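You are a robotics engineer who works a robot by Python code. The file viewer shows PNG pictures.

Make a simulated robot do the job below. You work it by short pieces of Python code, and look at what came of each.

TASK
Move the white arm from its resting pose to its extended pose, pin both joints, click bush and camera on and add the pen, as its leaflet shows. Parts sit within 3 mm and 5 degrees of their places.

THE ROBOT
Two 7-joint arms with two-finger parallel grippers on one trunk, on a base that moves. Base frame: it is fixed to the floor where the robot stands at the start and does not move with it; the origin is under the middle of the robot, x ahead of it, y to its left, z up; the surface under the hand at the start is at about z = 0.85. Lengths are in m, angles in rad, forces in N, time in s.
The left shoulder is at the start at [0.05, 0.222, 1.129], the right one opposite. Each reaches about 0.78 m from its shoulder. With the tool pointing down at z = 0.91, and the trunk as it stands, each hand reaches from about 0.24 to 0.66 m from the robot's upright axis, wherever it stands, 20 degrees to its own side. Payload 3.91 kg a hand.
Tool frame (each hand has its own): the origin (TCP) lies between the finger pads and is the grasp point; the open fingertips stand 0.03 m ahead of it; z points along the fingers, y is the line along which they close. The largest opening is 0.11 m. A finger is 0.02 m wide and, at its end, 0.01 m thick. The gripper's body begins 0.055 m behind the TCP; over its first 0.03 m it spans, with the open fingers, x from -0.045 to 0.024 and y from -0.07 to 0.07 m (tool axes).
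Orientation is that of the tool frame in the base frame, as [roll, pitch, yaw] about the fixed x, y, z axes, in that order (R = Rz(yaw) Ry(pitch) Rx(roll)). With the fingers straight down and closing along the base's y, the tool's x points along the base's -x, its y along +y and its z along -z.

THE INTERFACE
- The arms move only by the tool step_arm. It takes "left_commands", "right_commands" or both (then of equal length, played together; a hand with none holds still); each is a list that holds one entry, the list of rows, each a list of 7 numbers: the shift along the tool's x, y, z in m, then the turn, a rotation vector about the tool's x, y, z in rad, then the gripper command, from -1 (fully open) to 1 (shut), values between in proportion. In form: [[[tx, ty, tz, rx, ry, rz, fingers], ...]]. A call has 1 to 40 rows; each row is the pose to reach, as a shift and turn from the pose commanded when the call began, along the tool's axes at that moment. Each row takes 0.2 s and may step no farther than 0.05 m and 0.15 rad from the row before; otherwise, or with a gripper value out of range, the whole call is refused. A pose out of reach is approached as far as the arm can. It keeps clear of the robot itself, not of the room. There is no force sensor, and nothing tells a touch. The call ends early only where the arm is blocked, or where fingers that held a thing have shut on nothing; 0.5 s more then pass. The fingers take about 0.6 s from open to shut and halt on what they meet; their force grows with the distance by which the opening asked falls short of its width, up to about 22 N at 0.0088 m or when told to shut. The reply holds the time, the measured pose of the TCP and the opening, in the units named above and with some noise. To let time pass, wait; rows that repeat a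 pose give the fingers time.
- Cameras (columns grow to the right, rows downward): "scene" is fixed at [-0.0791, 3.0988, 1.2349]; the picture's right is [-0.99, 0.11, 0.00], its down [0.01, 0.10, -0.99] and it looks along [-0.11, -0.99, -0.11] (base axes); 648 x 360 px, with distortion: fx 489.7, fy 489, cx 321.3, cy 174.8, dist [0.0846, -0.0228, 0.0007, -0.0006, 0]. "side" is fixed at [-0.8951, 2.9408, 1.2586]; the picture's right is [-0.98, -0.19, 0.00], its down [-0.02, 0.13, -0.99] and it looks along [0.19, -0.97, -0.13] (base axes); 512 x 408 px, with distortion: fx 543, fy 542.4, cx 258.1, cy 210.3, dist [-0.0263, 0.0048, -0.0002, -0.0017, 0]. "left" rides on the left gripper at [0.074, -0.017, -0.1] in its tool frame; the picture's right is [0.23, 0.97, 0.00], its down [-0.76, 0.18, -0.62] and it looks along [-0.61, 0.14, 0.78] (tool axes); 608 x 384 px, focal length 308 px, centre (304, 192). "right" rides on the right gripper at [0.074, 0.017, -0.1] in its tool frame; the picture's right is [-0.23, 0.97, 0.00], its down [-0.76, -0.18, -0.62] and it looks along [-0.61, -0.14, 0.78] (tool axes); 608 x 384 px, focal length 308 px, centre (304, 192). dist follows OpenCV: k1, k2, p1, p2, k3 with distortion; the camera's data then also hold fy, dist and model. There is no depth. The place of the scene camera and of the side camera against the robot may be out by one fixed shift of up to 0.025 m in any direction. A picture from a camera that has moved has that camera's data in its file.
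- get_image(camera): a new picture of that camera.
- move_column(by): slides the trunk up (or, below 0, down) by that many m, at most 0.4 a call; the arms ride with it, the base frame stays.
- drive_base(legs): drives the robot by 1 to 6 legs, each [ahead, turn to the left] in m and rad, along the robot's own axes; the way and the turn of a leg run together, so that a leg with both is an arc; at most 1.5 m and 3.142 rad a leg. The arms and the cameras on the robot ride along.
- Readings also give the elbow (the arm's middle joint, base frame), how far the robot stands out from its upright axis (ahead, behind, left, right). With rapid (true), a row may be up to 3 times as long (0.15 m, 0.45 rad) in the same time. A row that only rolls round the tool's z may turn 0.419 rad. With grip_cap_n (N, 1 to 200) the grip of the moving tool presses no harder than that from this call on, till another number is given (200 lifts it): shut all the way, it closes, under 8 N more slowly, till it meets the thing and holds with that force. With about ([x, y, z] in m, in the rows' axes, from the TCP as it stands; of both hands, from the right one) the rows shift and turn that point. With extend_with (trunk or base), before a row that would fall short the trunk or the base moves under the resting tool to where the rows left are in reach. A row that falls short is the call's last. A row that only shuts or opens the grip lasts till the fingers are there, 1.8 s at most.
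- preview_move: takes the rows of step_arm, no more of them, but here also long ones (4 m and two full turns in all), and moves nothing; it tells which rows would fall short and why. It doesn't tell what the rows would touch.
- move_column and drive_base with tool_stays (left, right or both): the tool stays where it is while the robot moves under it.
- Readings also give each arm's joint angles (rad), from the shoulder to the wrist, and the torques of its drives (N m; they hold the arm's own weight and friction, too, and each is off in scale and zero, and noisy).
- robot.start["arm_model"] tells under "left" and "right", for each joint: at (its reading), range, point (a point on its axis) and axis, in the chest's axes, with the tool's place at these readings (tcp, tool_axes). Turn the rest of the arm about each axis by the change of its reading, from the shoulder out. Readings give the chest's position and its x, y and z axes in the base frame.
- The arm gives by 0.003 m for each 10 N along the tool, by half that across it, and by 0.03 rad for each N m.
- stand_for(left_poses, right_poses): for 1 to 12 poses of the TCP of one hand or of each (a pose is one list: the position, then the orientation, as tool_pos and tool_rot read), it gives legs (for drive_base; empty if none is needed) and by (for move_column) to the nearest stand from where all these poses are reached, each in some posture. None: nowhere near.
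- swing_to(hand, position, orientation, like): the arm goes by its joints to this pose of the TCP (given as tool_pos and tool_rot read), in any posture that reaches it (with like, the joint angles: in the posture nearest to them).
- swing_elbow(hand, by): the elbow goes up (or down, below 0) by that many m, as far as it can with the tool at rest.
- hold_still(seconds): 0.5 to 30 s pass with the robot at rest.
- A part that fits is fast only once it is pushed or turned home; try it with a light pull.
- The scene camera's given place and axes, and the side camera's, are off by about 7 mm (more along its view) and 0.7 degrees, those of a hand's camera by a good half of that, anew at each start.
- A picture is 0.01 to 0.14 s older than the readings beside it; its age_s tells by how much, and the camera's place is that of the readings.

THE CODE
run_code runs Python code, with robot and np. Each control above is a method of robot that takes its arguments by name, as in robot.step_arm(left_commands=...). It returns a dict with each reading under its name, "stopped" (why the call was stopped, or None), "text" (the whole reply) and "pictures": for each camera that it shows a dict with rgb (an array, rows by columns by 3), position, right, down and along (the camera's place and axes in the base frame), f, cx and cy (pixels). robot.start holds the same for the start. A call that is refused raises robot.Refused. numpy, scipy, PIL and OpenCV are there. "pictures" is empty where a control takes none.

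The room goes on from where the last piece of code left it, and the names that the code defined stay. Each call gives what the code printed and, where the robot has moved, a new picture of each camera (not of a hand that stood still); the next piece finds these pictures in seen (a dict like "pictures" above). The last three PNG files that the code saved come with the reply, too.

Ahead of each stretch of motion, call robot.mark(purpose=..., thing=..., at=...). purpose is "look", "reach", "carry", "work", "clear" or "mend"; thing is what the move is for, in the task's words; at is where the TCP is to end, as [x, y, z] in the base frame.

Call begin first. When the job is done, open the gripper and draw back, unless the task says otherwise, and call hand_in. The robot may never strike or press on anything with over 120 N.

Request:
begin()

```text
The code runs in /workdir/runs/start0.
clock: 0.0
left_tool_pos: [0.4386, 0.0107, 1.1754]
left_tool_rot: [3.141, -0.001, 3.141]
left_width: 0.1103
left_joint angles: [2.072, 0.168, -1.501, 1.23, -1.14, 1.866, -1.995]
left_joint torques: [11.45, 1.4, 4.28, -1.78, -0.23, 0.1, -0.3]
left_elbow: [0.3094, 0.2508, 1.2755]
right_tool_pos: [0.3197, -0.3418, 1.0007]
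right_tool_rot: [-3.141, 0.001, 3.141]
right_width: 0.11
right_joint angles: [-0.14, 1.888, 0.211, 2.201, 1.864, -1.438, 0.667]
right_joint torques: [5.06, 7.81, 4.7, -1.83, -0.1, -0.04, 0.07]
right_elbow: [0.0837, -0.503, 1.2238]
trunk travel left (down, up): [-0.371, 0.111]
robot x, y, heading: [0.0003, -0.0021, -0.001]
stands out: [0.484, 0.293, 0.315, 0.575]
chest position: [0.0001, 0.0001, 1.1305]
chest axes: [[1.0, 0.0, 0.0], [0.0, 1.0, 0.0], [0.0, 0.0, 1.0]]
at 0 s; pictures: scene, right, left, side
```

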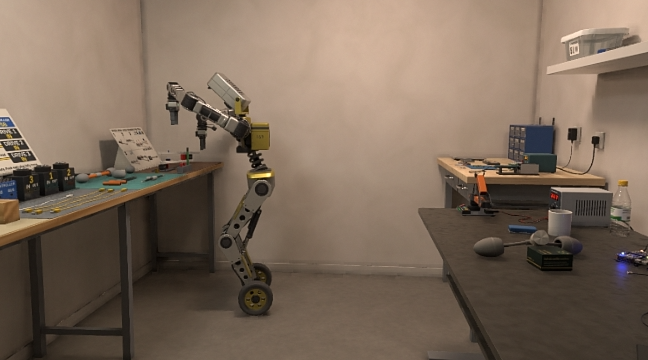

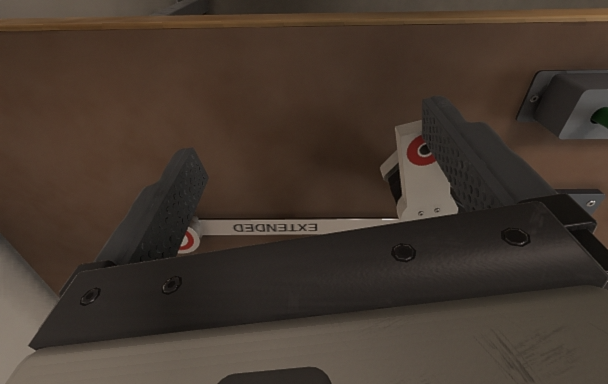

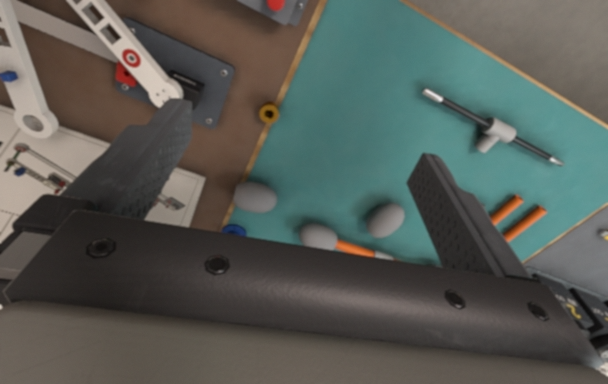

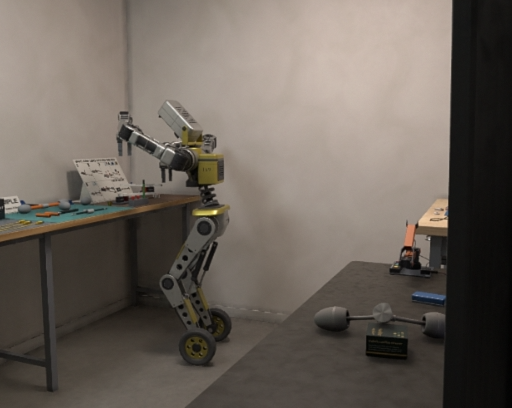

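```python
from PIL import Image
import cv2, json, os
print(robot.start.keys())
print(robot.start['text'])
print(robot.start['arm_model'])
P=robot.start['pictures']
for k,v in P.items():
    print(k,{a:(b if a!='rgb' else b.shape) for a,b in v.items()})
def save(rgb,name,box=None,s=3):
    im=Image.fromarray(np.asarray(rgb).astype(np.uint8))
    if box: im=im.crop(box)
    im=im.resize((int(im.width*s),int(im.height*s)),Image.LANCZOS)
    im.save(name)
save(P['left']['rgb'],'l.png',s=2.5)
save(P['scene']['rgb'],'s.png',(0,90,260,250),s=5)
save(P['side']['rgb'],'d.png',(0,130,220,260),s=6)
```

```text
dict_keys(['stopped', 'text', 'clock', 'left_tool_pos', 'left_tool_rot', 'left_width', 'left_joint angles', 'left_joint torques', 'left_elbow', 'right_tool_pos', 'right_tool_rot', 'right_width', 'right_joint angles', 'right_joint torques', 'right_elbow', 'trunk travel left (down, up)', 'robot x, y, heading', 'stands out', 'chest position', 'chest axes', 'pictures', 'arm_model'])
clock: 0.0
left_tool_pos: [0.4386, 0.0107, 1.1754]
left_tool_rot: [3.141, -0.001, 3.141]
left_width: 0.1103
left_joint angles: [2.072, 0.168, -1.501, 1.23, -1.14, 1.866, -1.995]
left_joint torques: [11.45, 1.4, 4.28, -1.78, -0.23, 0.1, -0.3]
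left_elbow: [0.3094, 0.2508, 1.2755]
right_tool_pos: [0.3197, -0.3418, 1.0007]
right_tool_rot: [-3.141, 0.001, 3.141]
right_width: 0.11
right_joint angles: [-0.14, 1.888, 0.211, 2.201, 1.864, -1.438, 0.667]
right_joint torques: [5.06, 7.81, 4.7, -1.83, -0.1, -0.04, 0.07]
right_elbow: [0.0837, -0.503, 1.2238]
trunk travel left (down, up): [-0.371, 0.111]
robot x, y, heading: [0.0003, -0.0021, -0.001]
stands out: [0.484, 0.293, 0.315, 0.575]
chest position: [0.0001, 0.0001, 1.1305]
chest axes: [[1.0, 0.0, 0.0], [0.0, 1.0, 0.0], [0.0, 0.0, 1.0]]
{'left': {'at': [2.07258, 0.16755, -1.50081, 1.23011, -1.14005, 1.86646, -1.99578], 'range': [[-1.15192, 2.96706], [-0.40143, 2.56563], [-2.56563, 2.56563], [0.03491, 2.51327], [-2.86234, 2.86234], [-2.00713, 2.00713], [-3.00197, 3.00197]], 'point': [[0.05, 0.1578, 0.0], [0.05, 0.2222, 0.0], [0.1272, 0.2371, 0.0423], [0.3095, 0.2522, 0.144], [0.3614, 0.1816, 0.1788], [0.4387, 0.011, 0.236], [0.4387, 0.011, 0.181]], 'axis': [[0.0, -1.0, 0.0], [-0.481, 0.0, 0.8767], [-0.8645, -0.1668, -0.4742], [0.49, -0.069, -0.869], [-0.3946, 0.8714, -0.2916], [0.9109, 0.4126, 0.0005], [-0.0006, 0.0001, 1.0]], 'slides': [False, False, False, False, False, False, False], 'tcp': [0.4388, 0.0109, 0.046], 'tool_axes': [[-1.0, -0.0004, -0.0006], [-0.0004, 1.0, -0.0001], [0.0006, -0.0001, -1.0]]}, 'right': {'at': [-0.13945, 1.88897, 0.21188, 2.20069, 1.86401, -1.43798, 0.66672], 'range': [[-1.15192, 2.96706], [-0.40143, 2.56563], [-2.56563, 2.56563], [0.03491, 2.51327], [-2.86234, 2.86234], [-2.00713, 2.00713], [-3.00197, 3.00197]], 'point': [[0.05, -0.1578, 0.0], [0.05, -0.2222, 0.0], [0.0539, -0.307, 0.0277], [0.0829, -0.5036, 0.0934], [0.1671, -0.4617, 0.0869], [0.3197, -0.3417, 0.061], [0.3197, -0.3418, 0.006]], 'axis': [[0.0, -1.0, 0.0], [-0.9903, 0.0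, 0.139], [0.0435, -0.9498, 0.3098], [-0.0791, 0.3058, 0.9488], [0.7792, 0.6126, -0.1325], [0.6181, -0.7861, 0.0003], [0.0002, -0.0002, -1.0]], 'slides': [False, False, False, False, False, False, False], 'tcp': [0.3197, -0.3418, -0.129], 'tool_axes': [[-1.0, 0.0004, -0.0002], [0.0004, 1.0, -0.0002], [0.0002, -0.0002, -1.0]]}}
scene {'position': array([-0.0791,  3.0988,  1.2349]), 'right': array([-0.9937,  0.1119,  0.    ]), 'down': array([ 0.0118,  0.1045, -0.9945]), 'along': array([-0.1112, -0.9882, -0.1052]), 'f': 489.7, 'cx': 321.3, 'cy': 174.8, 'fy': 489.0, 'dist': array([ 0.0846, -0.0228,  0.0007, -0.0006,  0.    ]), 'model': 'radial', 'age_s': 0.062, 'rgb': (360, 648, 3)}
right {'position': array([ 0.2461, -0.3262,  1.0997]), 'right': array([ 0.2272,  0.9739, -0.0013]), 'down': array([ 0.7622, -0.177 ,  0.6226]), 'along': array([ 0.6061, -0.1424, -0.7825]), 'f': 307.7, 'cx': 304.0, 'cy': 192.0, 'age_s': 0.032, 'rgb': (384, 608, 3)}
left {'position': array([ 0.3666, -0.008 ,  1.2757]), 'right': array([-2.264e-01,  9.740e-01,  3.000e-04]), 'down': array([0.7617, 0.1769, 0.6233]), 'along': array([ 0.6071,  0.1413, -0.782 ]), 'f': 307.7, 'cx': 304.0, 'cy': 192.0, 'age_s': 0.014, 'rgb': (384, 608, 3)}
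side {'position': array([-0.8951,  2.9408,  1.2586]), 'right': array([-0.9816, -0.1908,  0.    ]), 'down': array([-0.0245,  0.1262, -0.9917]), 'along': array([ 0.1893, -0.9735, -0.1285]), 'f': 543.0, 'cx': 258.1, 'cy': 210.3, 'fy': 542.4, 'dist': array([-0.0263,  0.0048, -0.0002, -0.0017,  0.    ]), 'model': 'radial', 'age_s': 0.088, 'rgb': (408, 512, 3)}
at 0 s; pictures: l.png, s.png, d.png
```

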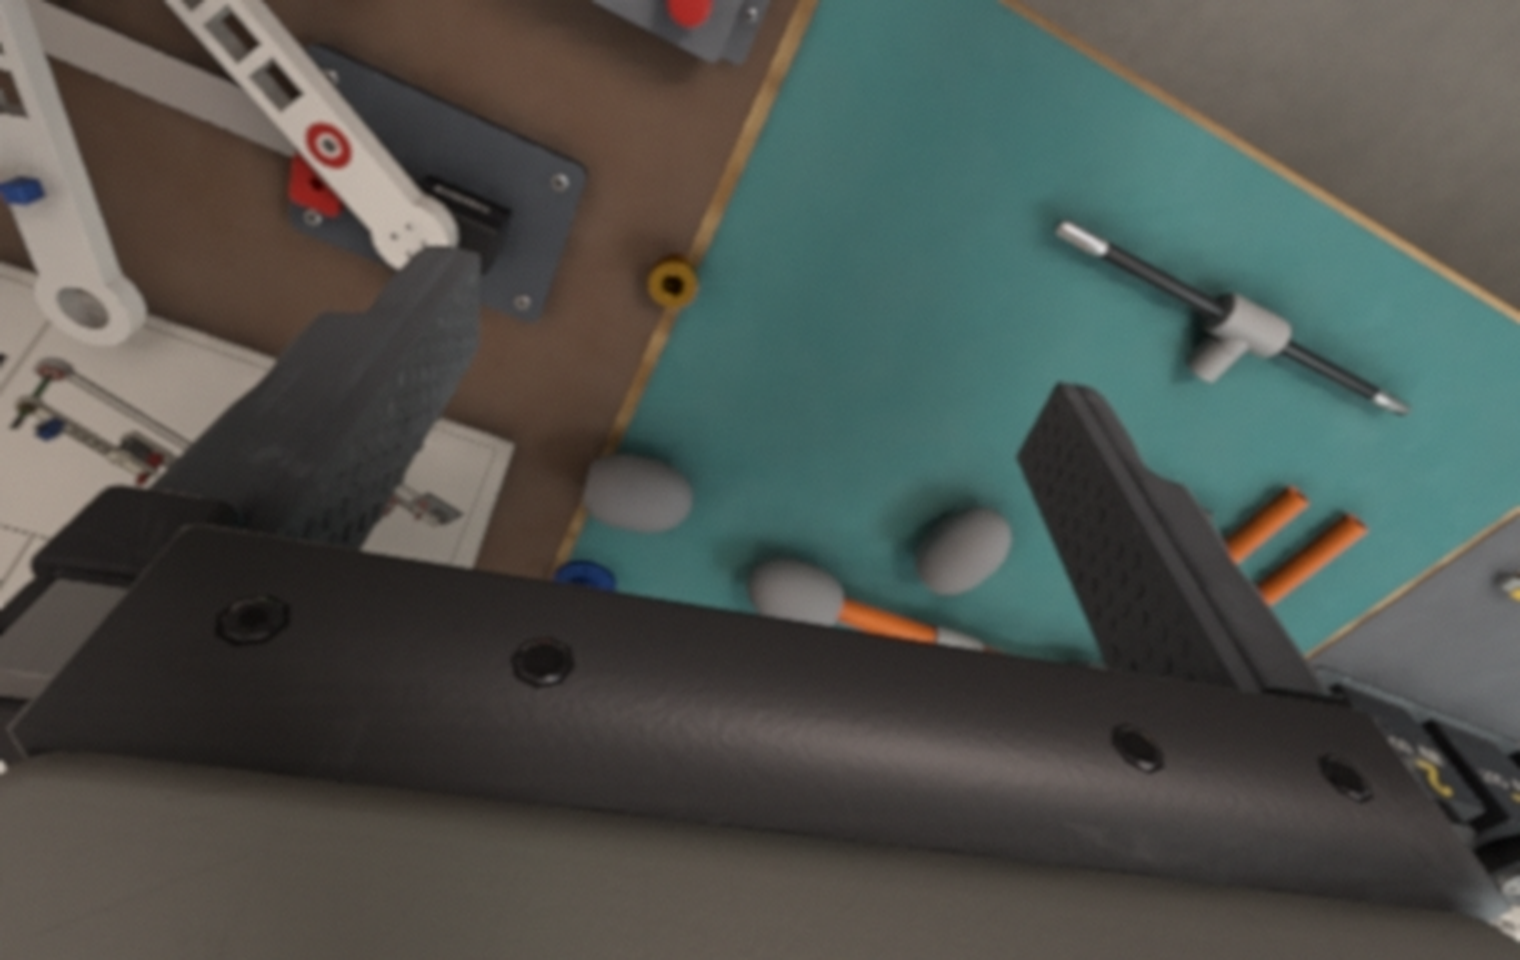

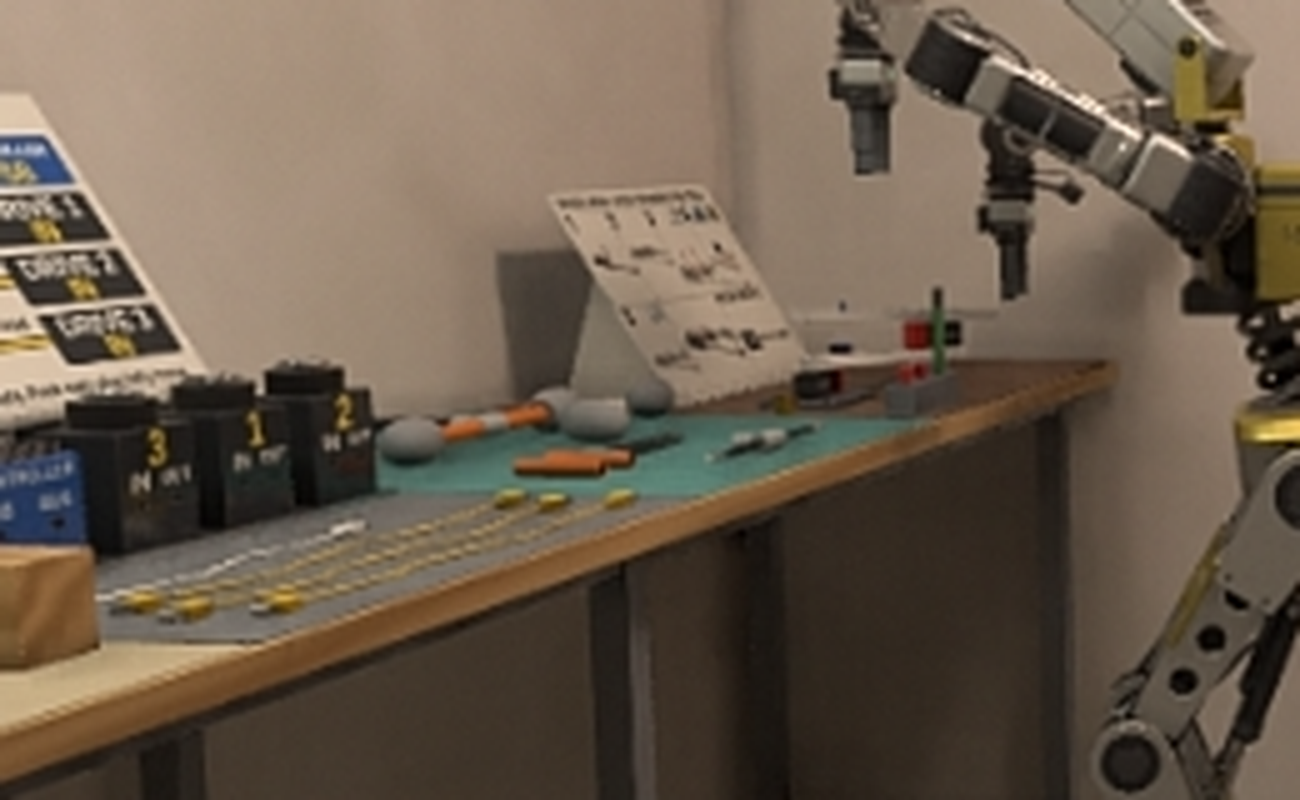

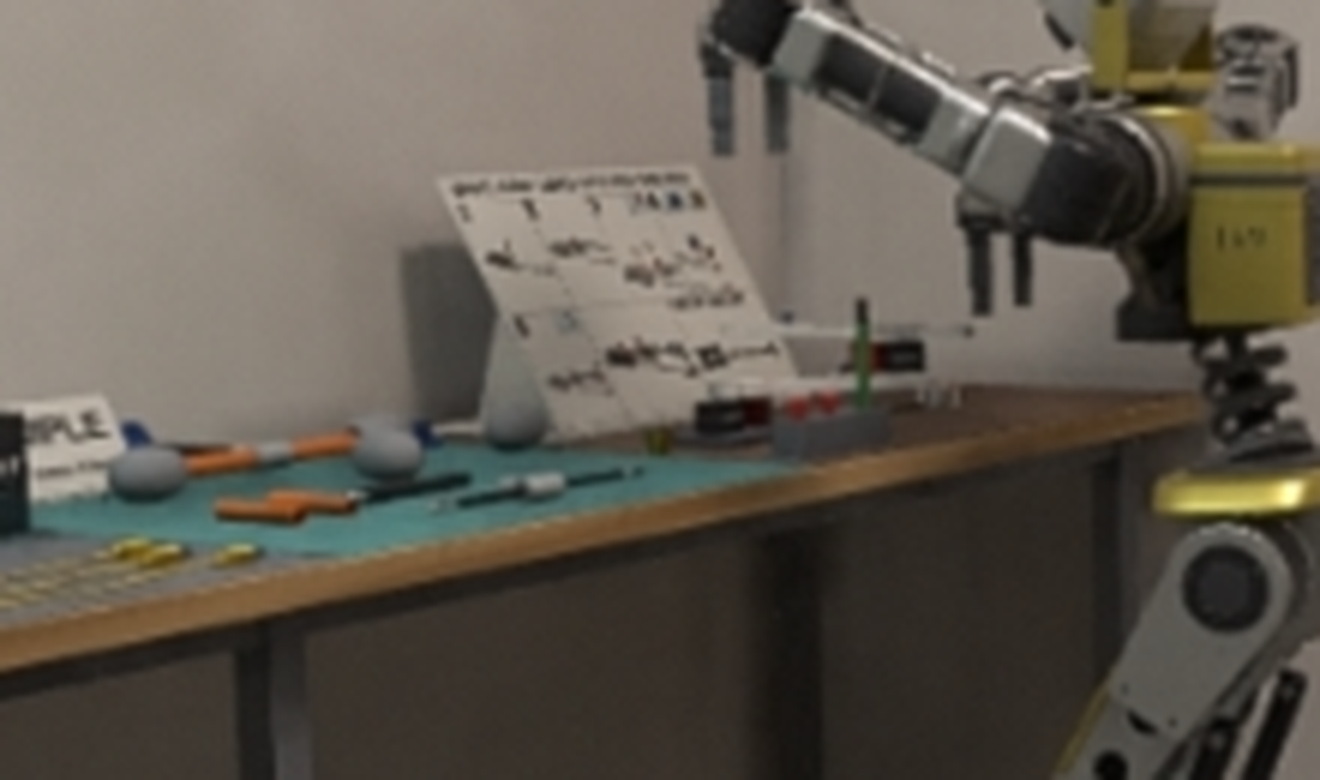

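```python
from scipy.spatial.transform import Rotation as Rot
def ray(c,u,v):
    if 'dist' in c:
        K=np.array([[c['f'],0,c['cx']],[0,c['fy'],c['cy']],[0,0,1]])
        x,y=cv2.undistortPoints(np.array([[[u,v]]],float),K,np.array(c['dist']))[0,0]
    else:
        x,y=(u-c['cx'])/c['f'],(v-c['cy'])/c['f']
    d=x*np.array(c['right'])+y*np.array(c['down'])+np.array(c['along'])
    return np.array(c['position']),d/np.linalg.norm(d)
def bp(c,u,v,z):
    o,d=ray(c,u,v); return o+d*(z-o[2])/d[2]
def proj(c,p):
    p=np.asarray(p,float); q=p-np.array(c['position'])
    X,Y,Z=q@np.array(c['right']),q@np.array(c['down']),q@np.array(c['along'])
    Z=np.where(Z<1e-3,1e-3,Z)
    x,y=X/Z,Y/Z
    if 'dist' in c:
        k1,k2,p1,p2,k3=c['dist']; r2=x*x+y*y; s=1+k1*r2+k2*r2**2
        x,y=x*s+2*p1*x*y+p2*(r2+2*x*x),y*s+p1*(r2+2*y*y)+2*p2*x*y
    return np.stack([c['cx']+c['f']*x,c['cy']+c.get('fy',c['f'])*y],-1)
def tri(obs):
    A=np.zeros((3,3));b=np.zeros(3)
    for c,u,v in obs:
        o,d=ray(c,u,v);M=np.eye(3)-np.outer(d,d);A+=M;b+=M@o
    p=np.linalg.solve(A,b)
    return p,[np.round(proj(c,p)-[u,v],1) for c,u,v in obs]
def top(c,z,xr,yr,ppm=2000,name=None,grid=0.05):
    xs=np.arange(xr[1],xr[0],-1/ppm);ys=np.arange(yr[1],yr[0],-1/ppm)
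    X,Y=np.meshgrid(xs,ys,indexing='ij')
    uv=proj(c,np.stack([X,Y,np.full_like(X,z)],-1)).astype(np.float32)
    im=cv2.remap(np.ascontiguousarray(c['rgb']),uv[...,0],uv[...,1],cv2.INTER_CUBIC)
    if grid:
        ov=im.copy()
        for x in np.arange(np.ceil(xr[0]/grid)*grid,xr[1],grid):
            r=int(round((xr[1]-x)*ppm));cv2.line(ov,(0,r),(im.shape[1],r),(255,255,0),1);cv2.putText(im,'%.3f'%x,(2,r-2),0,0.45,(255,255,0),1);cv2.putText(ov,'%.3f'%x,(2,r-2),0,0.45,(255,255,0),1)
        for y in np.arange(np.ceil(yr[0]/grid)*grid,yr[1],grid):
            r=int(round((yr[1]-y)*ppm));cv2.line(ov,(r,0),(r,im.shape[0]),(255,255,0),1);cv2.putText(im,'%.3f'%y,(r+2,12),0,0.45,(255,255,0),1);cv2.putText(ov,'%.3f'%y,(r+2,12),0,0.45,(255,255,0),1)
        im=cv2.addWeighted(im,0.75,ov,0.25,0)
    if name: Image.fromarray(im).save(name)
    return im
top(P['left'],0.85,(0.15,0.85),(-0.5,0.4),1400,'tl.png')
top(P['right'],0.85,(0.15,0.65),(-0.75,-0.05),1800,'tr.png')
save(P['right']['rgb'][::-1,::-1],'r.png',s=2.5)
```

```text
at 0 s; pictures: tl.png, tr.png, r.png
```

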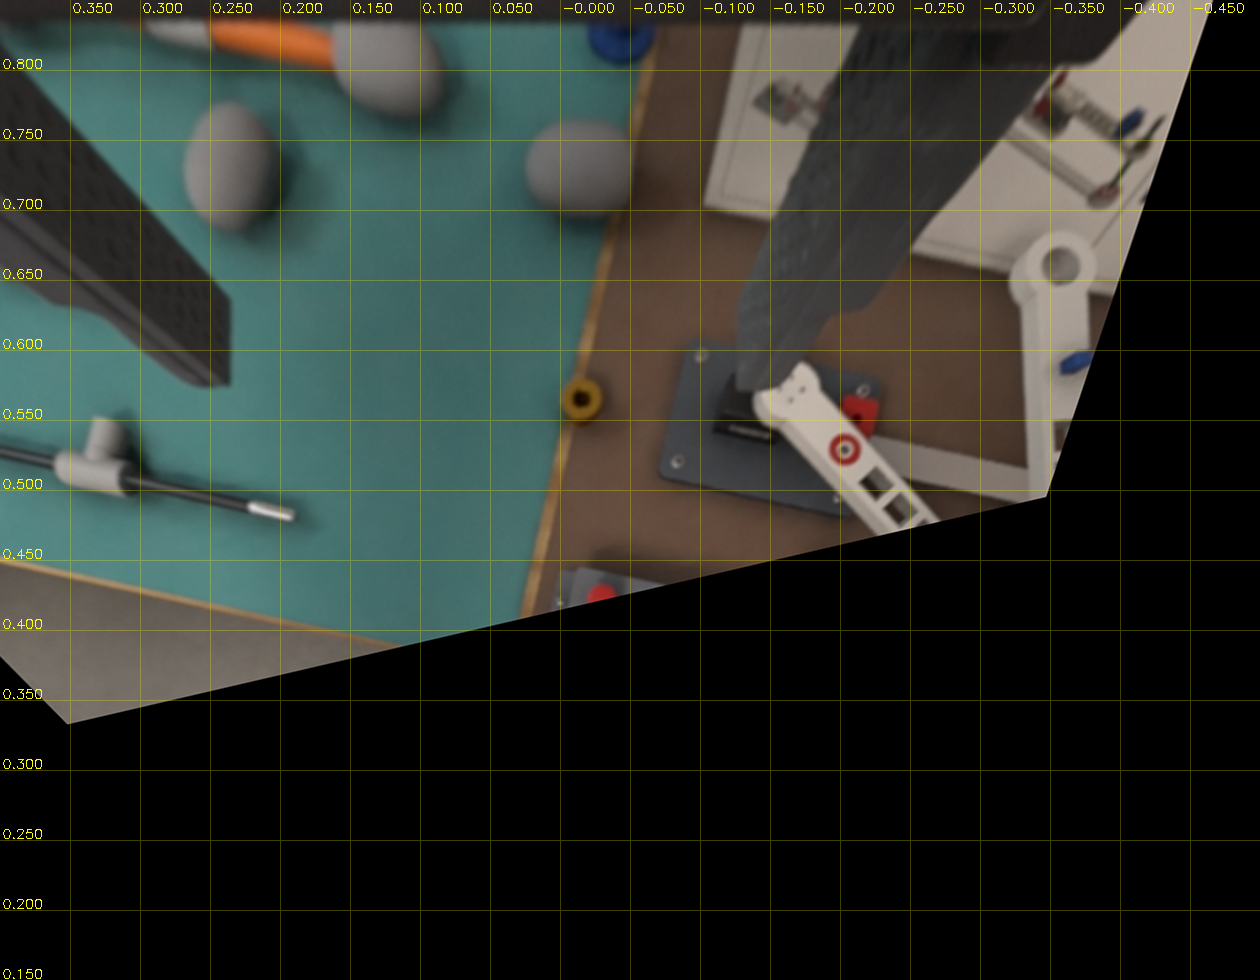

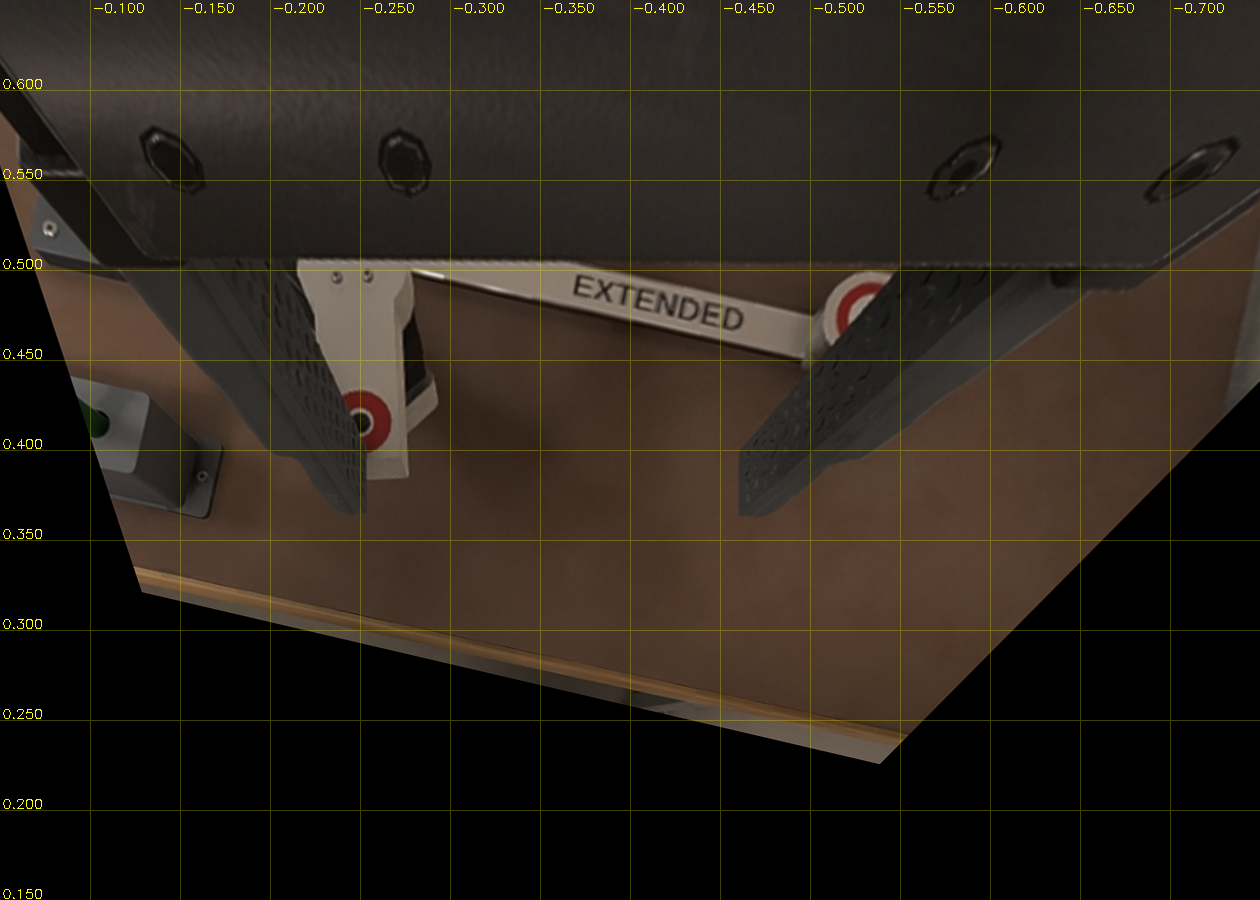

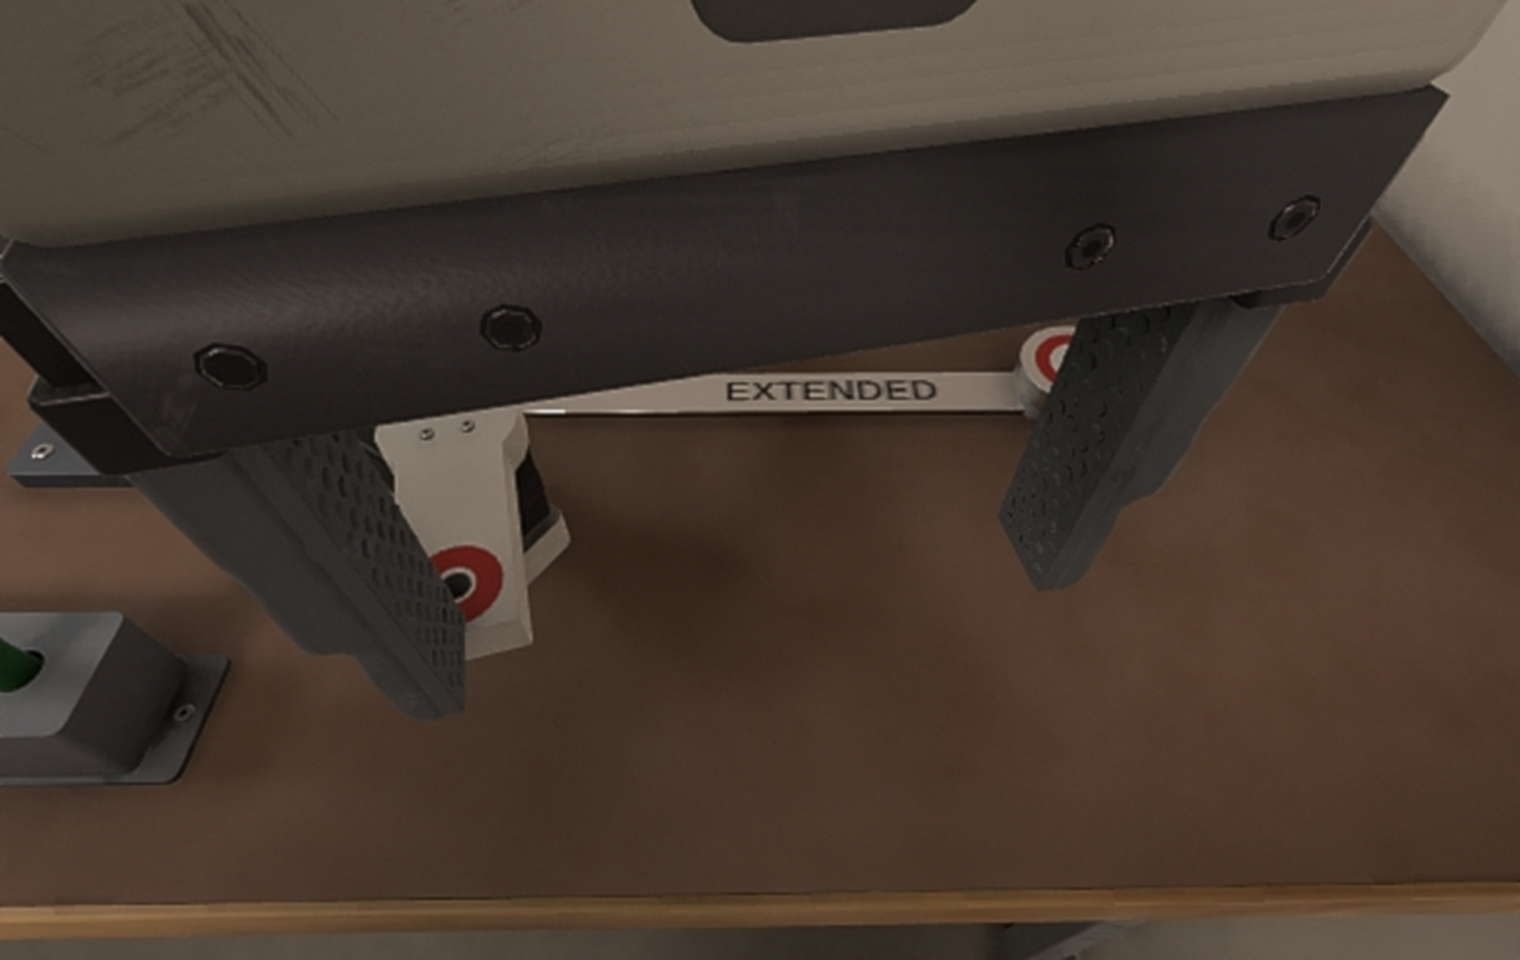

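```python
th=np.radians(-12.2)
eU=np.array([np.cos(th),np.sin(th),0]); eV=np.array([-np.sin(th),np.cos(th),0])
def hit(c,u,v,p0,n):
    o,d=ray(c,u,v); return o+d*((np.array(p0)-o)@n)/(d@n)
BL=np.array([0.703,-0.104,0.85])
for cam,(u,v) in (('side',(72.8,159.5)),('scene',(548/5,90+192/5))):
    TL=hit(P[cam],u-.5,v-.5,BL,eV);print(cam,'TL',TL)
for cam,(u,v) in (('side',(115.8,157.5)),('scene',(703/5,90+184/5))):
    print(cam,'TR',hit(P[cam],u-.5,v-.5,TL,eU))
for u,v in ((160,266),(300,272),(430,276)):
    print('wall',bp(P['scene'],u,v,0))
print('table corner',bp(P['scene'],1113/5,90+364/5,0.85), proj(P['scene'],[0.2,-0.68,0.85]))
print(proj(P['scene'],robot.start['right_tool_pos']+np.array([0,0,-0.03]))*5-[0,450],proj(P['side'],robot.start['right_tool_pos']+np.array([0,0,-0.03]))*6-[0,780])
def avg(cam,n=8):
    cs=[robot.get_image(camera=cam)['pictures'][cam] for i in range(n)]
    c=dict(cs[-1]); c['rgb']=np.mean([x['rgb'] for x in cs],0).round().astype(np.uint8)
    for k in ('position','right','down','along'): c[k]=np.mean([x[k] for x in cs],0)
    return c
S0=avg('scene');D0=avg('side');L0=avg('left');R0=avg('right')
save(S0['rgb'],'s.png',(100,115,230,185),s=10)
save(D0['rgb'],'d.png',(60,150,190,220),s=10)
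```

```text
side TL [ 0.87324206 -0.14080764  1.14292112]
scene TL [ 0.88675086 -0.14372834  1.20029652]
side TR [ 0.79420456 -0.57177194  1.14239387]
scene TR [ 0.80024634 -0.54382759  1.20815901]
wall [ 0.83863157 -1.20641686  0.        ]
wall [-0.3481786 -0.8757894  0.       ]
wall [-1.38720671 -0.66109099  0.        ]
table corner [ 0.34002513 -1.72454209  0.85      ] [229.41081755 173.65781948]
[1038.34051627  357.2292095 ] [1015.85531963  332.82168205]
at 0 s; pictures: s.png, d.png
```

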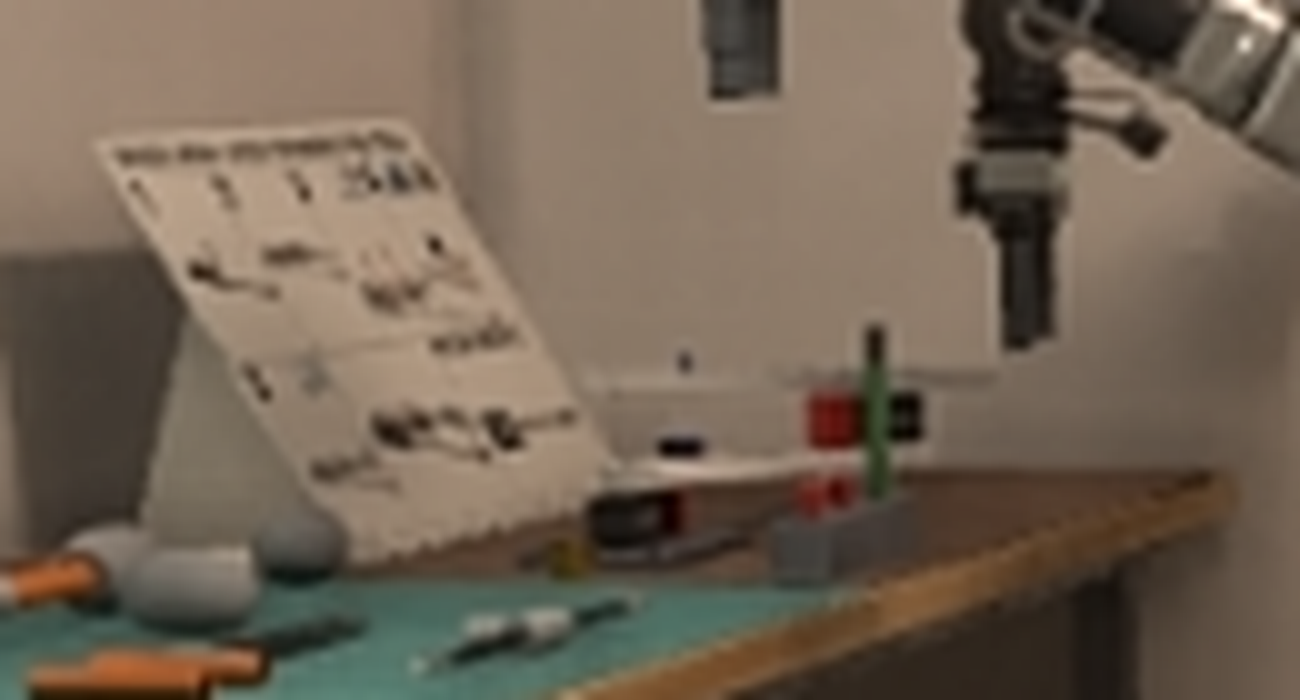

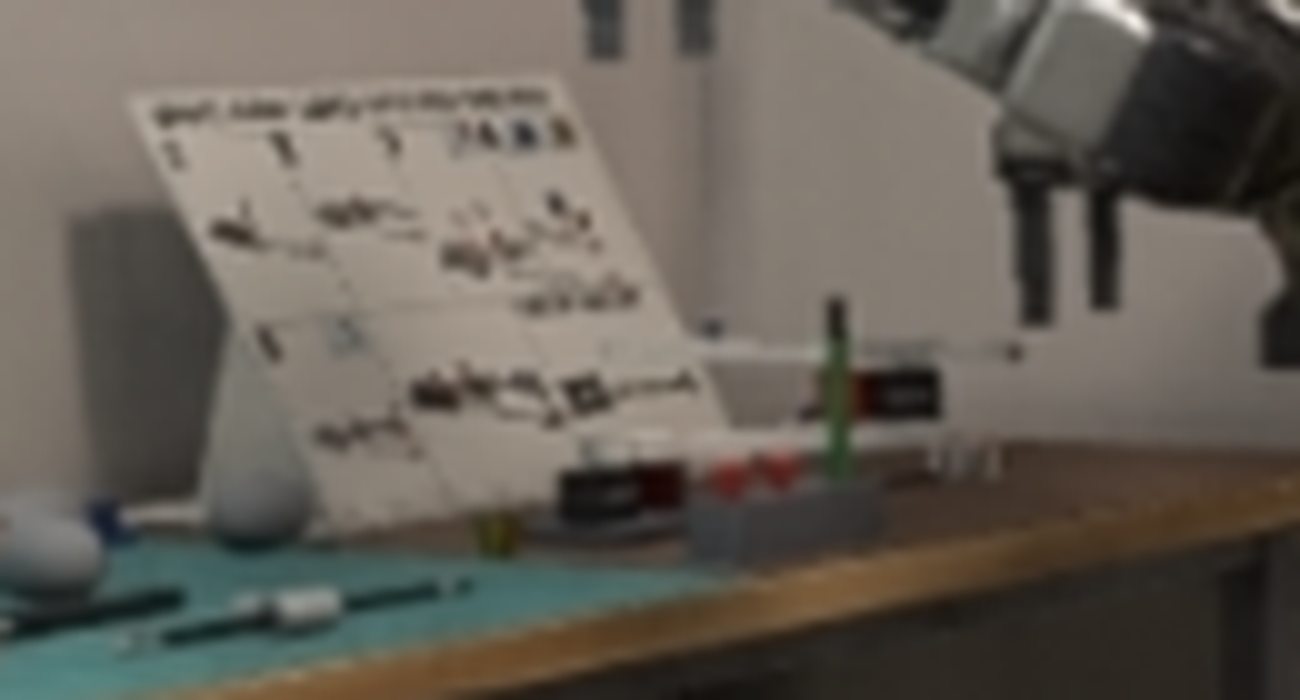

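```python
r=robot.get_image(camera='right');print(r['text'])
for i in range(4):
    r=robot.get_image(camera='right');print({k:v for k,v in r.items() if 'right_tool' in k or k=='clock'}, r['pictures']['right']['position'],r['pictures']['right']['along'])
def RM(rpy): return Rot.from_euler('xyz',rpy).as_matrix()
DOWN=np.diag([-1.,1,-1])
def ORI(yaw=0,tilt=0,roll=0):
    # degrees; tilt>0: fingers swing ahead (away from the camera side); roll>0: fingers swing to the left
    return Rot.from_euler('z',yaw,degrees=True).as_matrix()@Rot.from_euler('y',-tilt,degrees=True).as_matrix()@Rot.from_euler('x',roll,degrees=True).as_matrix()@DOWN
CMD={h:[np.array(robot.start[h+'_tool_pos']),DOWN.copy(),-1.0] for h in ('left','right')}
CAM={}
for h,c in (('left',L0),('right',R0)):
    p,R,_=CMD[h]
    CAM[h]={'position':R.T@(c['position']-p),**{k:R.T@c[k] for k in ('right','down','along')}}
print(CAM)
def vcam(h,p,R):
    m=CAM[h];return dict(position=np.array(p)+R@m['position'],right=R@m['right'],down=R@m['down'],along=R@m['along'],f=307.7,cx=304,cy=192)
def row(h,p,R,g):
    p0,R0_,_=CMD[h]
    return [*map(float,R0_.T@(np.array(p)-p0)),*map(float,Rot.from_matrix(R0_.T@R).as_rotvec()),float(np.clip(g,-1,1))]
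def pv(h,wps):
    r=robot.preview_move(**{h+'_commands':[[row(h,*w[:3]) for w in wps]]});print(r['text']);return r
up=np.array([0.15*eU[0],0.15*eU[1],0.26])
LC=np.array([BL,BL-0.42*eV,BL+up,BL+up-0.42*eV])
for p,R in (([0.36,-0.36,1.20],ORI(-5,8)),([0.50,-0.29,1.18],ORI(-8,35))):
    c=vcam('right',p,R);print(c['position'],proj(c,LC).round(),proj(c,[[0.55,-0.62,0.85],[0.56,0,0.85],[0.4,-0.28,0.9]]).round())
pv('right',[([0.36,-0.36,1.20],ORI(-5,8),-1),([0.50,-0.29,1.18],ORI(-8,35),-1)])
```

```text
taken
{} [ 0.2461 -0.3262  1.0997] [ 0.6061 -0.1424 -0.7825]
{} [ 0.2461 -0.3262  1.0997] [ 0.6061 -0.1424 -0.7825]
{} [ 0.2461 -0.3262  1.0997] [ 0.6061 -0.1424 -0.7825]
{} [ 0.2461 -0.3262  1.0997] [ 0.6061 -0.1424 -0.7825]
{'left': {'position': array([ 0.072 , -0.0187, -0.1003]), 'right': array([ 2.264e-01,  9.740e-01, -3.000e-04]), 'down': array([-0.7617,  0.1769, -0.6233]), 'along': array([-0.6071,  0.1413,  0.782 ])}, 'right': {'position': array([ 0.0736,  0.0156, -0.099 ]), 'right': array([-0.2272,  0.9739,  0.0013]), 'down': array([-0.7622, -0.177 , -0.6226]), 'along': array([-0.6061, -0.1424,  0.7825])}}
[ 0.27502754 -0.33690628  1.2877934 ] [[494. 140.]
 [263. 163.]
 [537. 319.]
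 [271. 337.]] [[194. 152.]
 [586.  42.]
 [377.   1.]]
[ 0.3862368  -0.25825831  1.21888083] [[475. -72.]
 [133.   1.]
 [485. 179.]
 [193. 225.]] [[  15.   -9.]
 [ 695. -374.]
 [ 147. -615.]]
every row is in reach
at 0 s; pictures: scene, side
```

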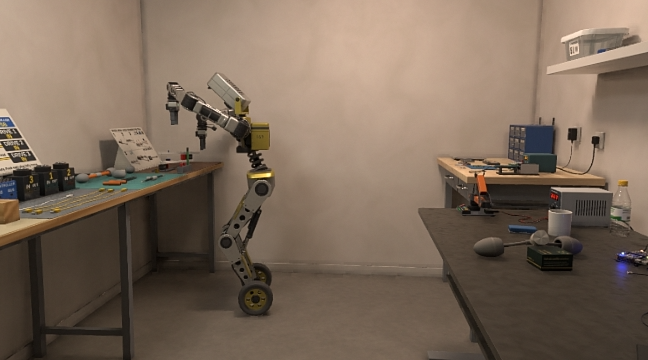

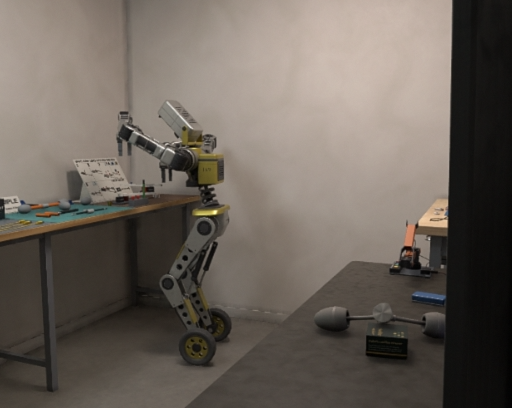

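```python
from scipy.spatial.transform import Slerp
from scipy.interpolate import PchipInterpolator
from scipy.ndimage import gaussian_filter1d
def G(w): return 1-2*w/0.11
def plan(h,wps,v=0.04,w=0.12,n=None,blend=0.5):
    # wps: (p,R,g[,speed per row]); returns poses per row along a corner-rounded path
    pts=[tuple(CMD[h])]+[(np.array(x[0],float),x[1],x[2]) for x in wps]
    T=[0]
    for a,b,x in zip(pts[:-1],pts[1:],wps):
        vv=x[3] if len(x)>3 else v
        T.append(T[-1]+max(np.linalg.norm(b[0]-a[0])/vv,Rot.from_matrix(a[1].T@b[1]).magnitude()/w,0.3))
    T=np.array(T);dt=0.02;tt=np.linspace(0,T[-1],int(T[-1]/dt)+2)
    Pp=np.stack([np.interp(tt,T,[x[0][i] for x in pts]) for i in range(3)],1)
    Q=Slerp(T,Rot.from_matrix([x[1] for x in pts]))(tt).as_quat()
    for i in range(1,len(Q)):
        if Q[i]@Q[i-1]<0:Q[i]*=-1
    gg=np.interp(tt,T,[x[2] for x in pts])
    A=np.c_[Pp,Q,gg];pad=int(1.5*blend/dt)
    A=np.r_[np.repeat(A[:1],pad,0),A,np.repeat(A[-1:],pad,0)]
    if blend>0:A=gaussian_filter1d(A,blend/dt,axis=0,mode='nearest')
    N=n or max(1,int(np.ceil(len(A)*dt-0.1)))
    out=[]
    for i in range(1,N+1):
        a=A[int(round(i/N*(len(A)-1)))];out.append((a[:3],Rot.from_quat(a[3:7]).as_matrix(),a[7]))
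    out[-1]=pts[-1]
    return out
LOG=[]
def run(plans,**kw):
    global last
    a={h+'_commands':[[row(h,*x) for x in pl]] for h,pl in plans.items()}
    r=robot.step_arm(**a,**kw);last=r
    for h,pl in plans.items():
        CMD[h]=list(pl[-1])
        p=np.array(r[h+'_tool_pos']);R=RM(r[h+'_tool_rot'])
        e=Rot.from_matrix(R@CMD[h][1].T).as_rotvec()
        print(h,'rows',len(pl),'pos',p,'err mm',((p-CMD[h][0])*1e3).round(1),'rot err deg',np.degrees(e).round(2),'w',r[h+'_width'],'elbow',r[h+'_elbow'],'\n  q',r[h+'_joint angles'],'tq',r[h+'_joint torques'])
        LOG.append((h,[np.array(x) for x in CMD[h]],{k:v for k,v in r.items() if k!='pictures'}))
    print('stopped',r['stopped'],'t',r['clock'],'base',r['robot x, y, heading'],'chest',r['chest position'])
    if r['stopped'] or 'short' in r['text']: print(r['text'])
    return r
def go(h,wps,v=0.04,w=0.12,blend=0.5,**kw): return run({h:plan(h,wps,v,w,blend=blend)},**kw)
robot.mark(purpose='look',thing='leaflet',at=[0.35,-0.36,1.19])
r=go('right',[([0.35,-0.36,1.19],ORI(-4,2),-1)])
print(r['text'])
R1=avg('right');print(R1['position'],vcam('right',*CMD['right'][:2])['position'])
save(R1['rgb'][::-1,::-1],'r.png',s=2.5)
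top(R1,0.85,(0.25,0.8),(-0.75,0.05),1800,'tr.png');
```

```text
right rows 7 pos [ 0.3487 -0.3596  1.1893] err mm [-1.3  0.4 -0.7] rot err deg [ 0.09 -0.07  0.07] w 0.11 elbow [0.0793, -0.4583, 1.3097] 
  q [-0.073, 2.194, 0.473, 1.737, 2.246, -1.744, 0.482] tq [4.94, 7.75, 4.75, -3.84, -0.03, -0.09, 0.02]
stopped None t 1.9 base [0.0003, -0.0021, -0.001] chest [0.0001, -0.0, 1.1304]
clock: 1.9
left_tool_pos: [0.4385, 0.0106, 1.1754]
left_tool_rot: [3.141, -0.001, 3.141]
left_width: 0.1103
left_joint angles: [2.073, 0.168, -1.501, 1.23, -1.14, 1.866, -1.995]
left_joint torques: [11.49, 1.62, 4.28, -1.99, -0.18, 0.12, -0.32]
left_elbow: [0.3091, 0.2518, 1.2727]
right_tool_pos: [0.3487, -0.3596, 1.1893]
right_tool_rot: [3.14, 0.036, 3.073]
right_width: 0.11
right_joint angles: [-0.073, 2.194, 0.473, 1.737, 2.246, -1.744, 0.482]
right_joint torques: [4.94, 7.75, 4.75, -3.84, -0.03, -0.09, 0.02]
right_elbow: [0.0793, -0.4583, 1.3097]
right joints allow a turn about the tool's z of: [2.793, -3.665]
trunk travel left (down, up): [-0.371, 0.111]
robot x, y, heading: [0.0003, -0.0021, -0.001]
stands out: [0.484, 0.293, 0.315, 0.531]
chest position: [0.0001, -0.0, 1.1304]
chest axes: [[1.0, 0.0, 0.0], [0.0, 1.0, 0.0001], [0.0, -0.0001, 1.0]]
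[ 0.2735 -0.3385  1.286 ] [ 0.27426558 -0.33906604  1.28637109]
at 2 s; pictures: scene, right, side, r.png, tr.png
```

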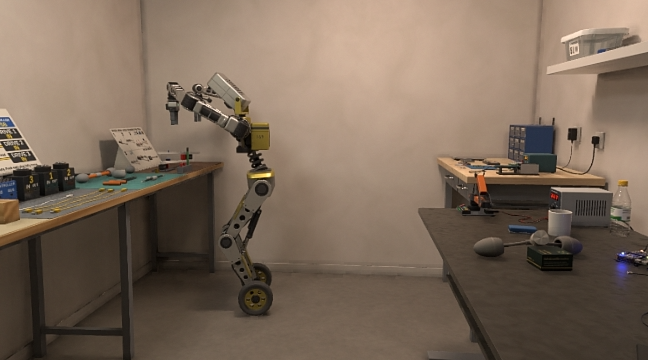

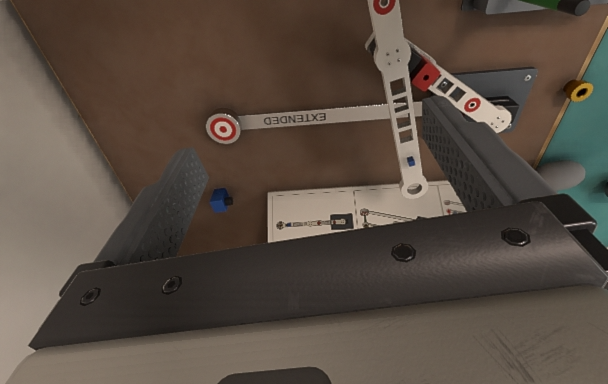

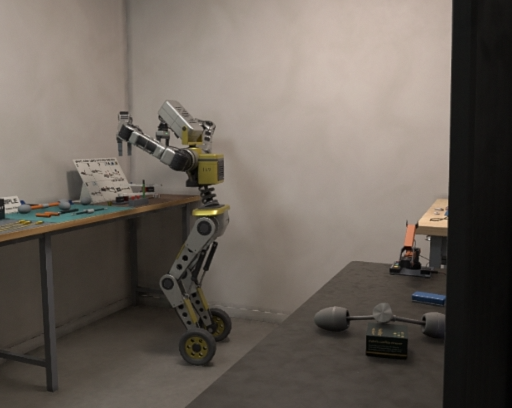

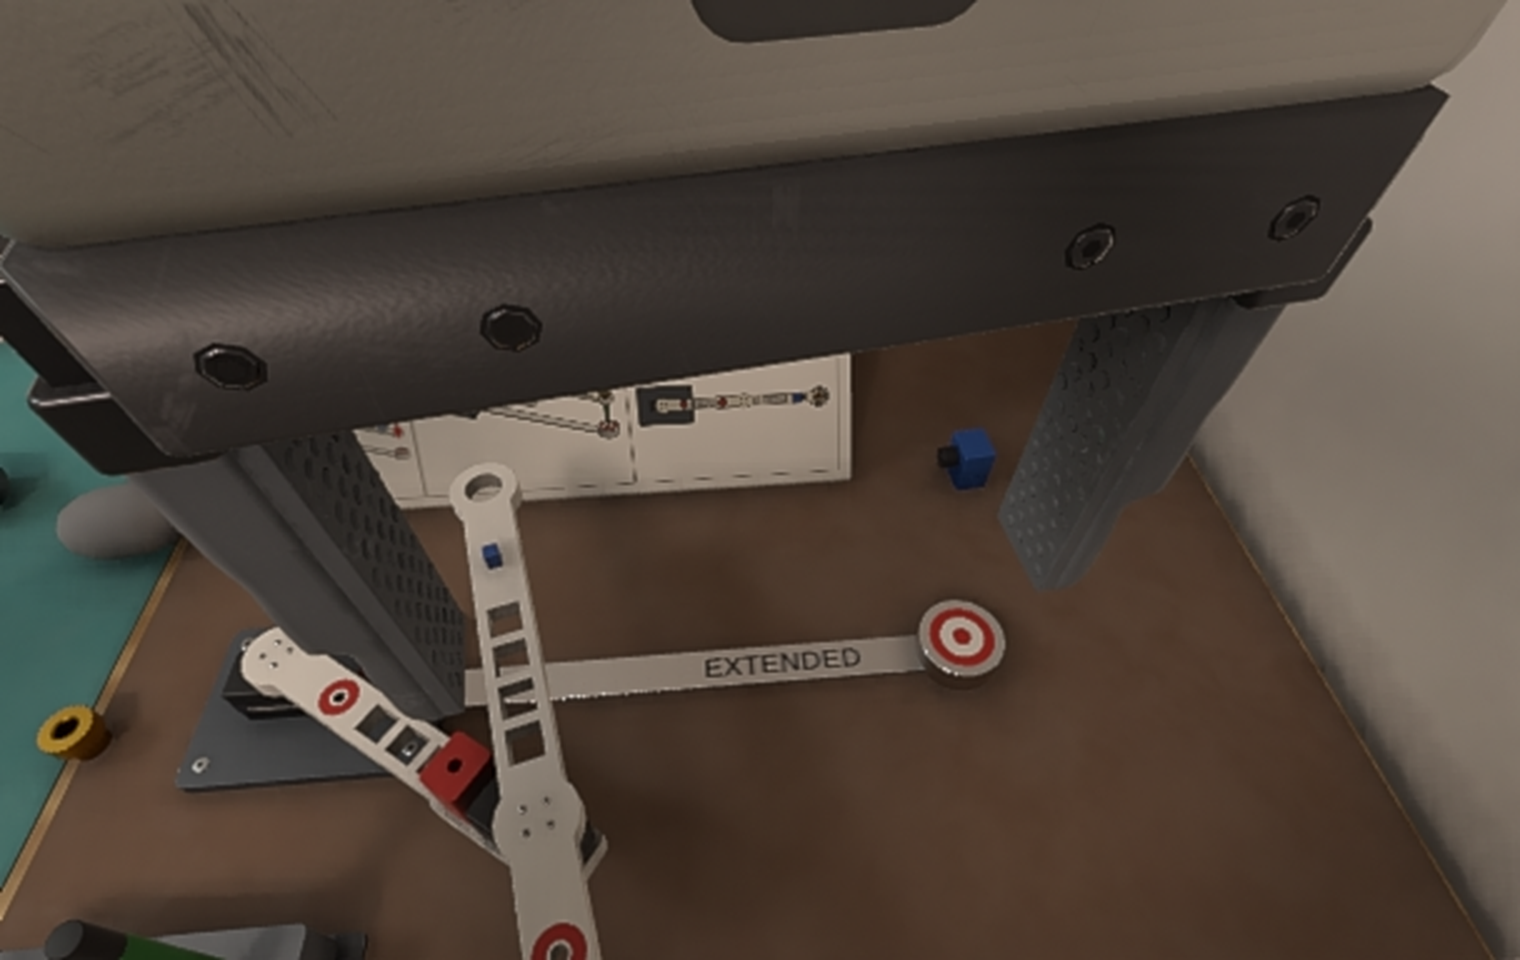

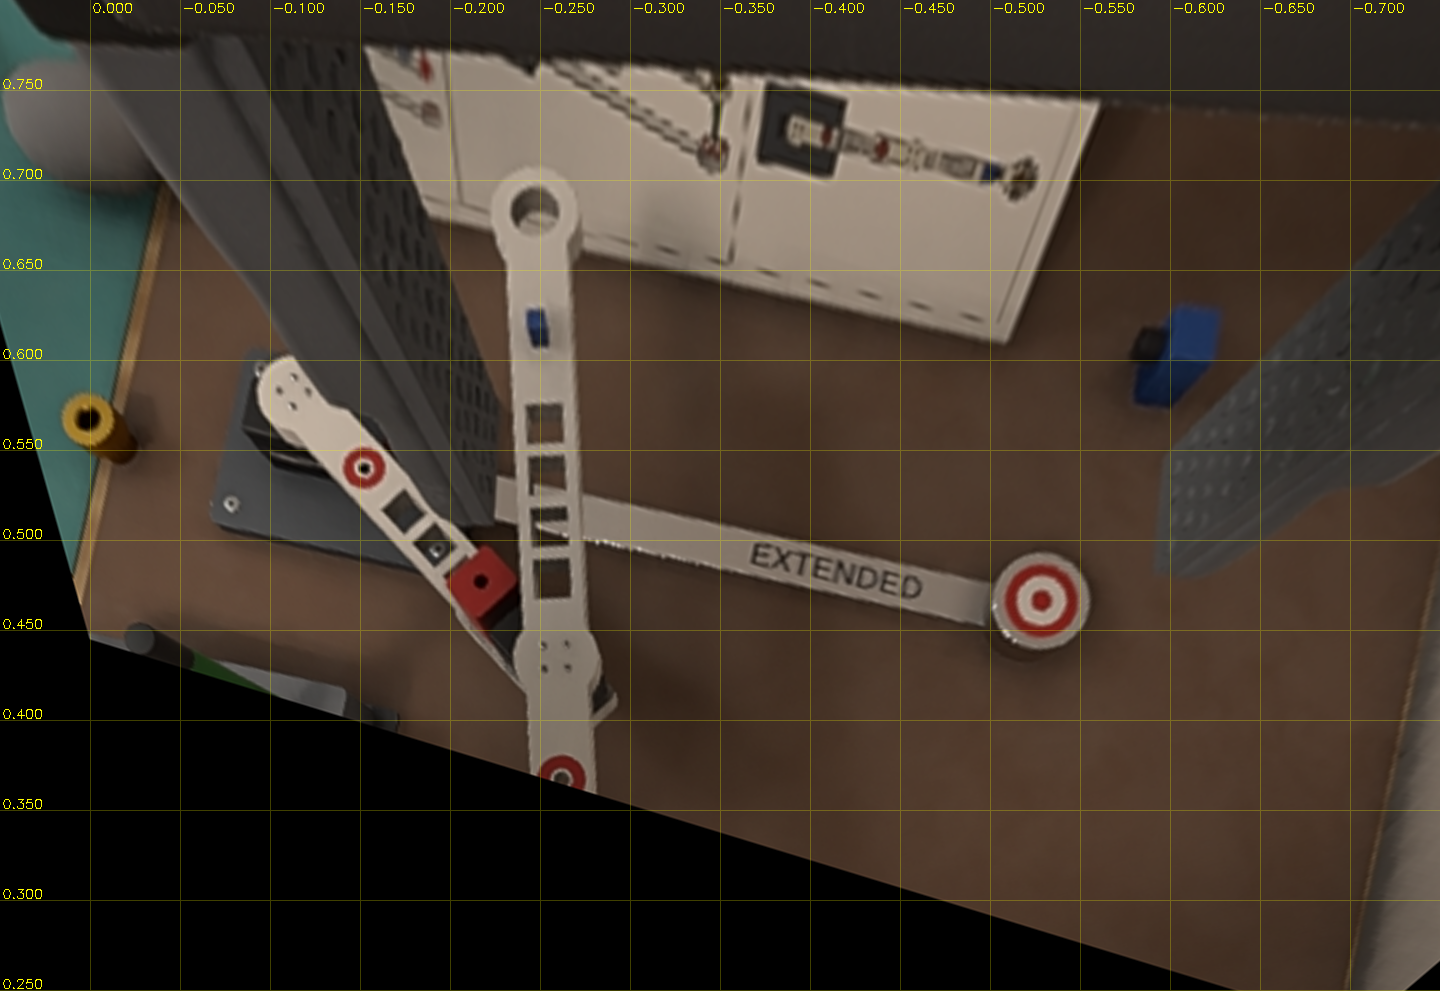

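```python
for p,R in (([0.50,-0.31,1.17],ORI(-2,35)),([0.50,-0.32,1.14],ORI(-2,39)),([0.49,-0.31,1.15],ORI(-12,37,8)),([0.50,-0.30,1.16],ORI(-12,36,6))):
    c=vcam('right',p,R);print(c['position'],proj(c,LC).round().tolist())
save(R1['rgb'][::-1,::-1],'r.png',(140,130,420,220),s=5)
```

```text
[ 0.38354209 -0.29032369  1.20888083] [[473.0, -48.0], [123.0, -11.0], [472.0, 191.0], [177.0, 230.0]]
[ 0.38111657 -0.30023899  1.17061947] [[493.0, -59.0], [116.0, -15.0], [481.0, 194.0], [182.0, 236.0]]
[ 0.3738635  -0.28360707  1.18573579] [[461.0, -71.0], [118.0, 29.0], [490.0, 174.0], [203.0, 251.0]]
[ 0.38528679 -0.27033531  1.19771215] [[464.0, -78.0], [118.0, 22.0], [492.0, 174.0], [199.0, 245.0]]
at 2 s; pictures: r.png
```

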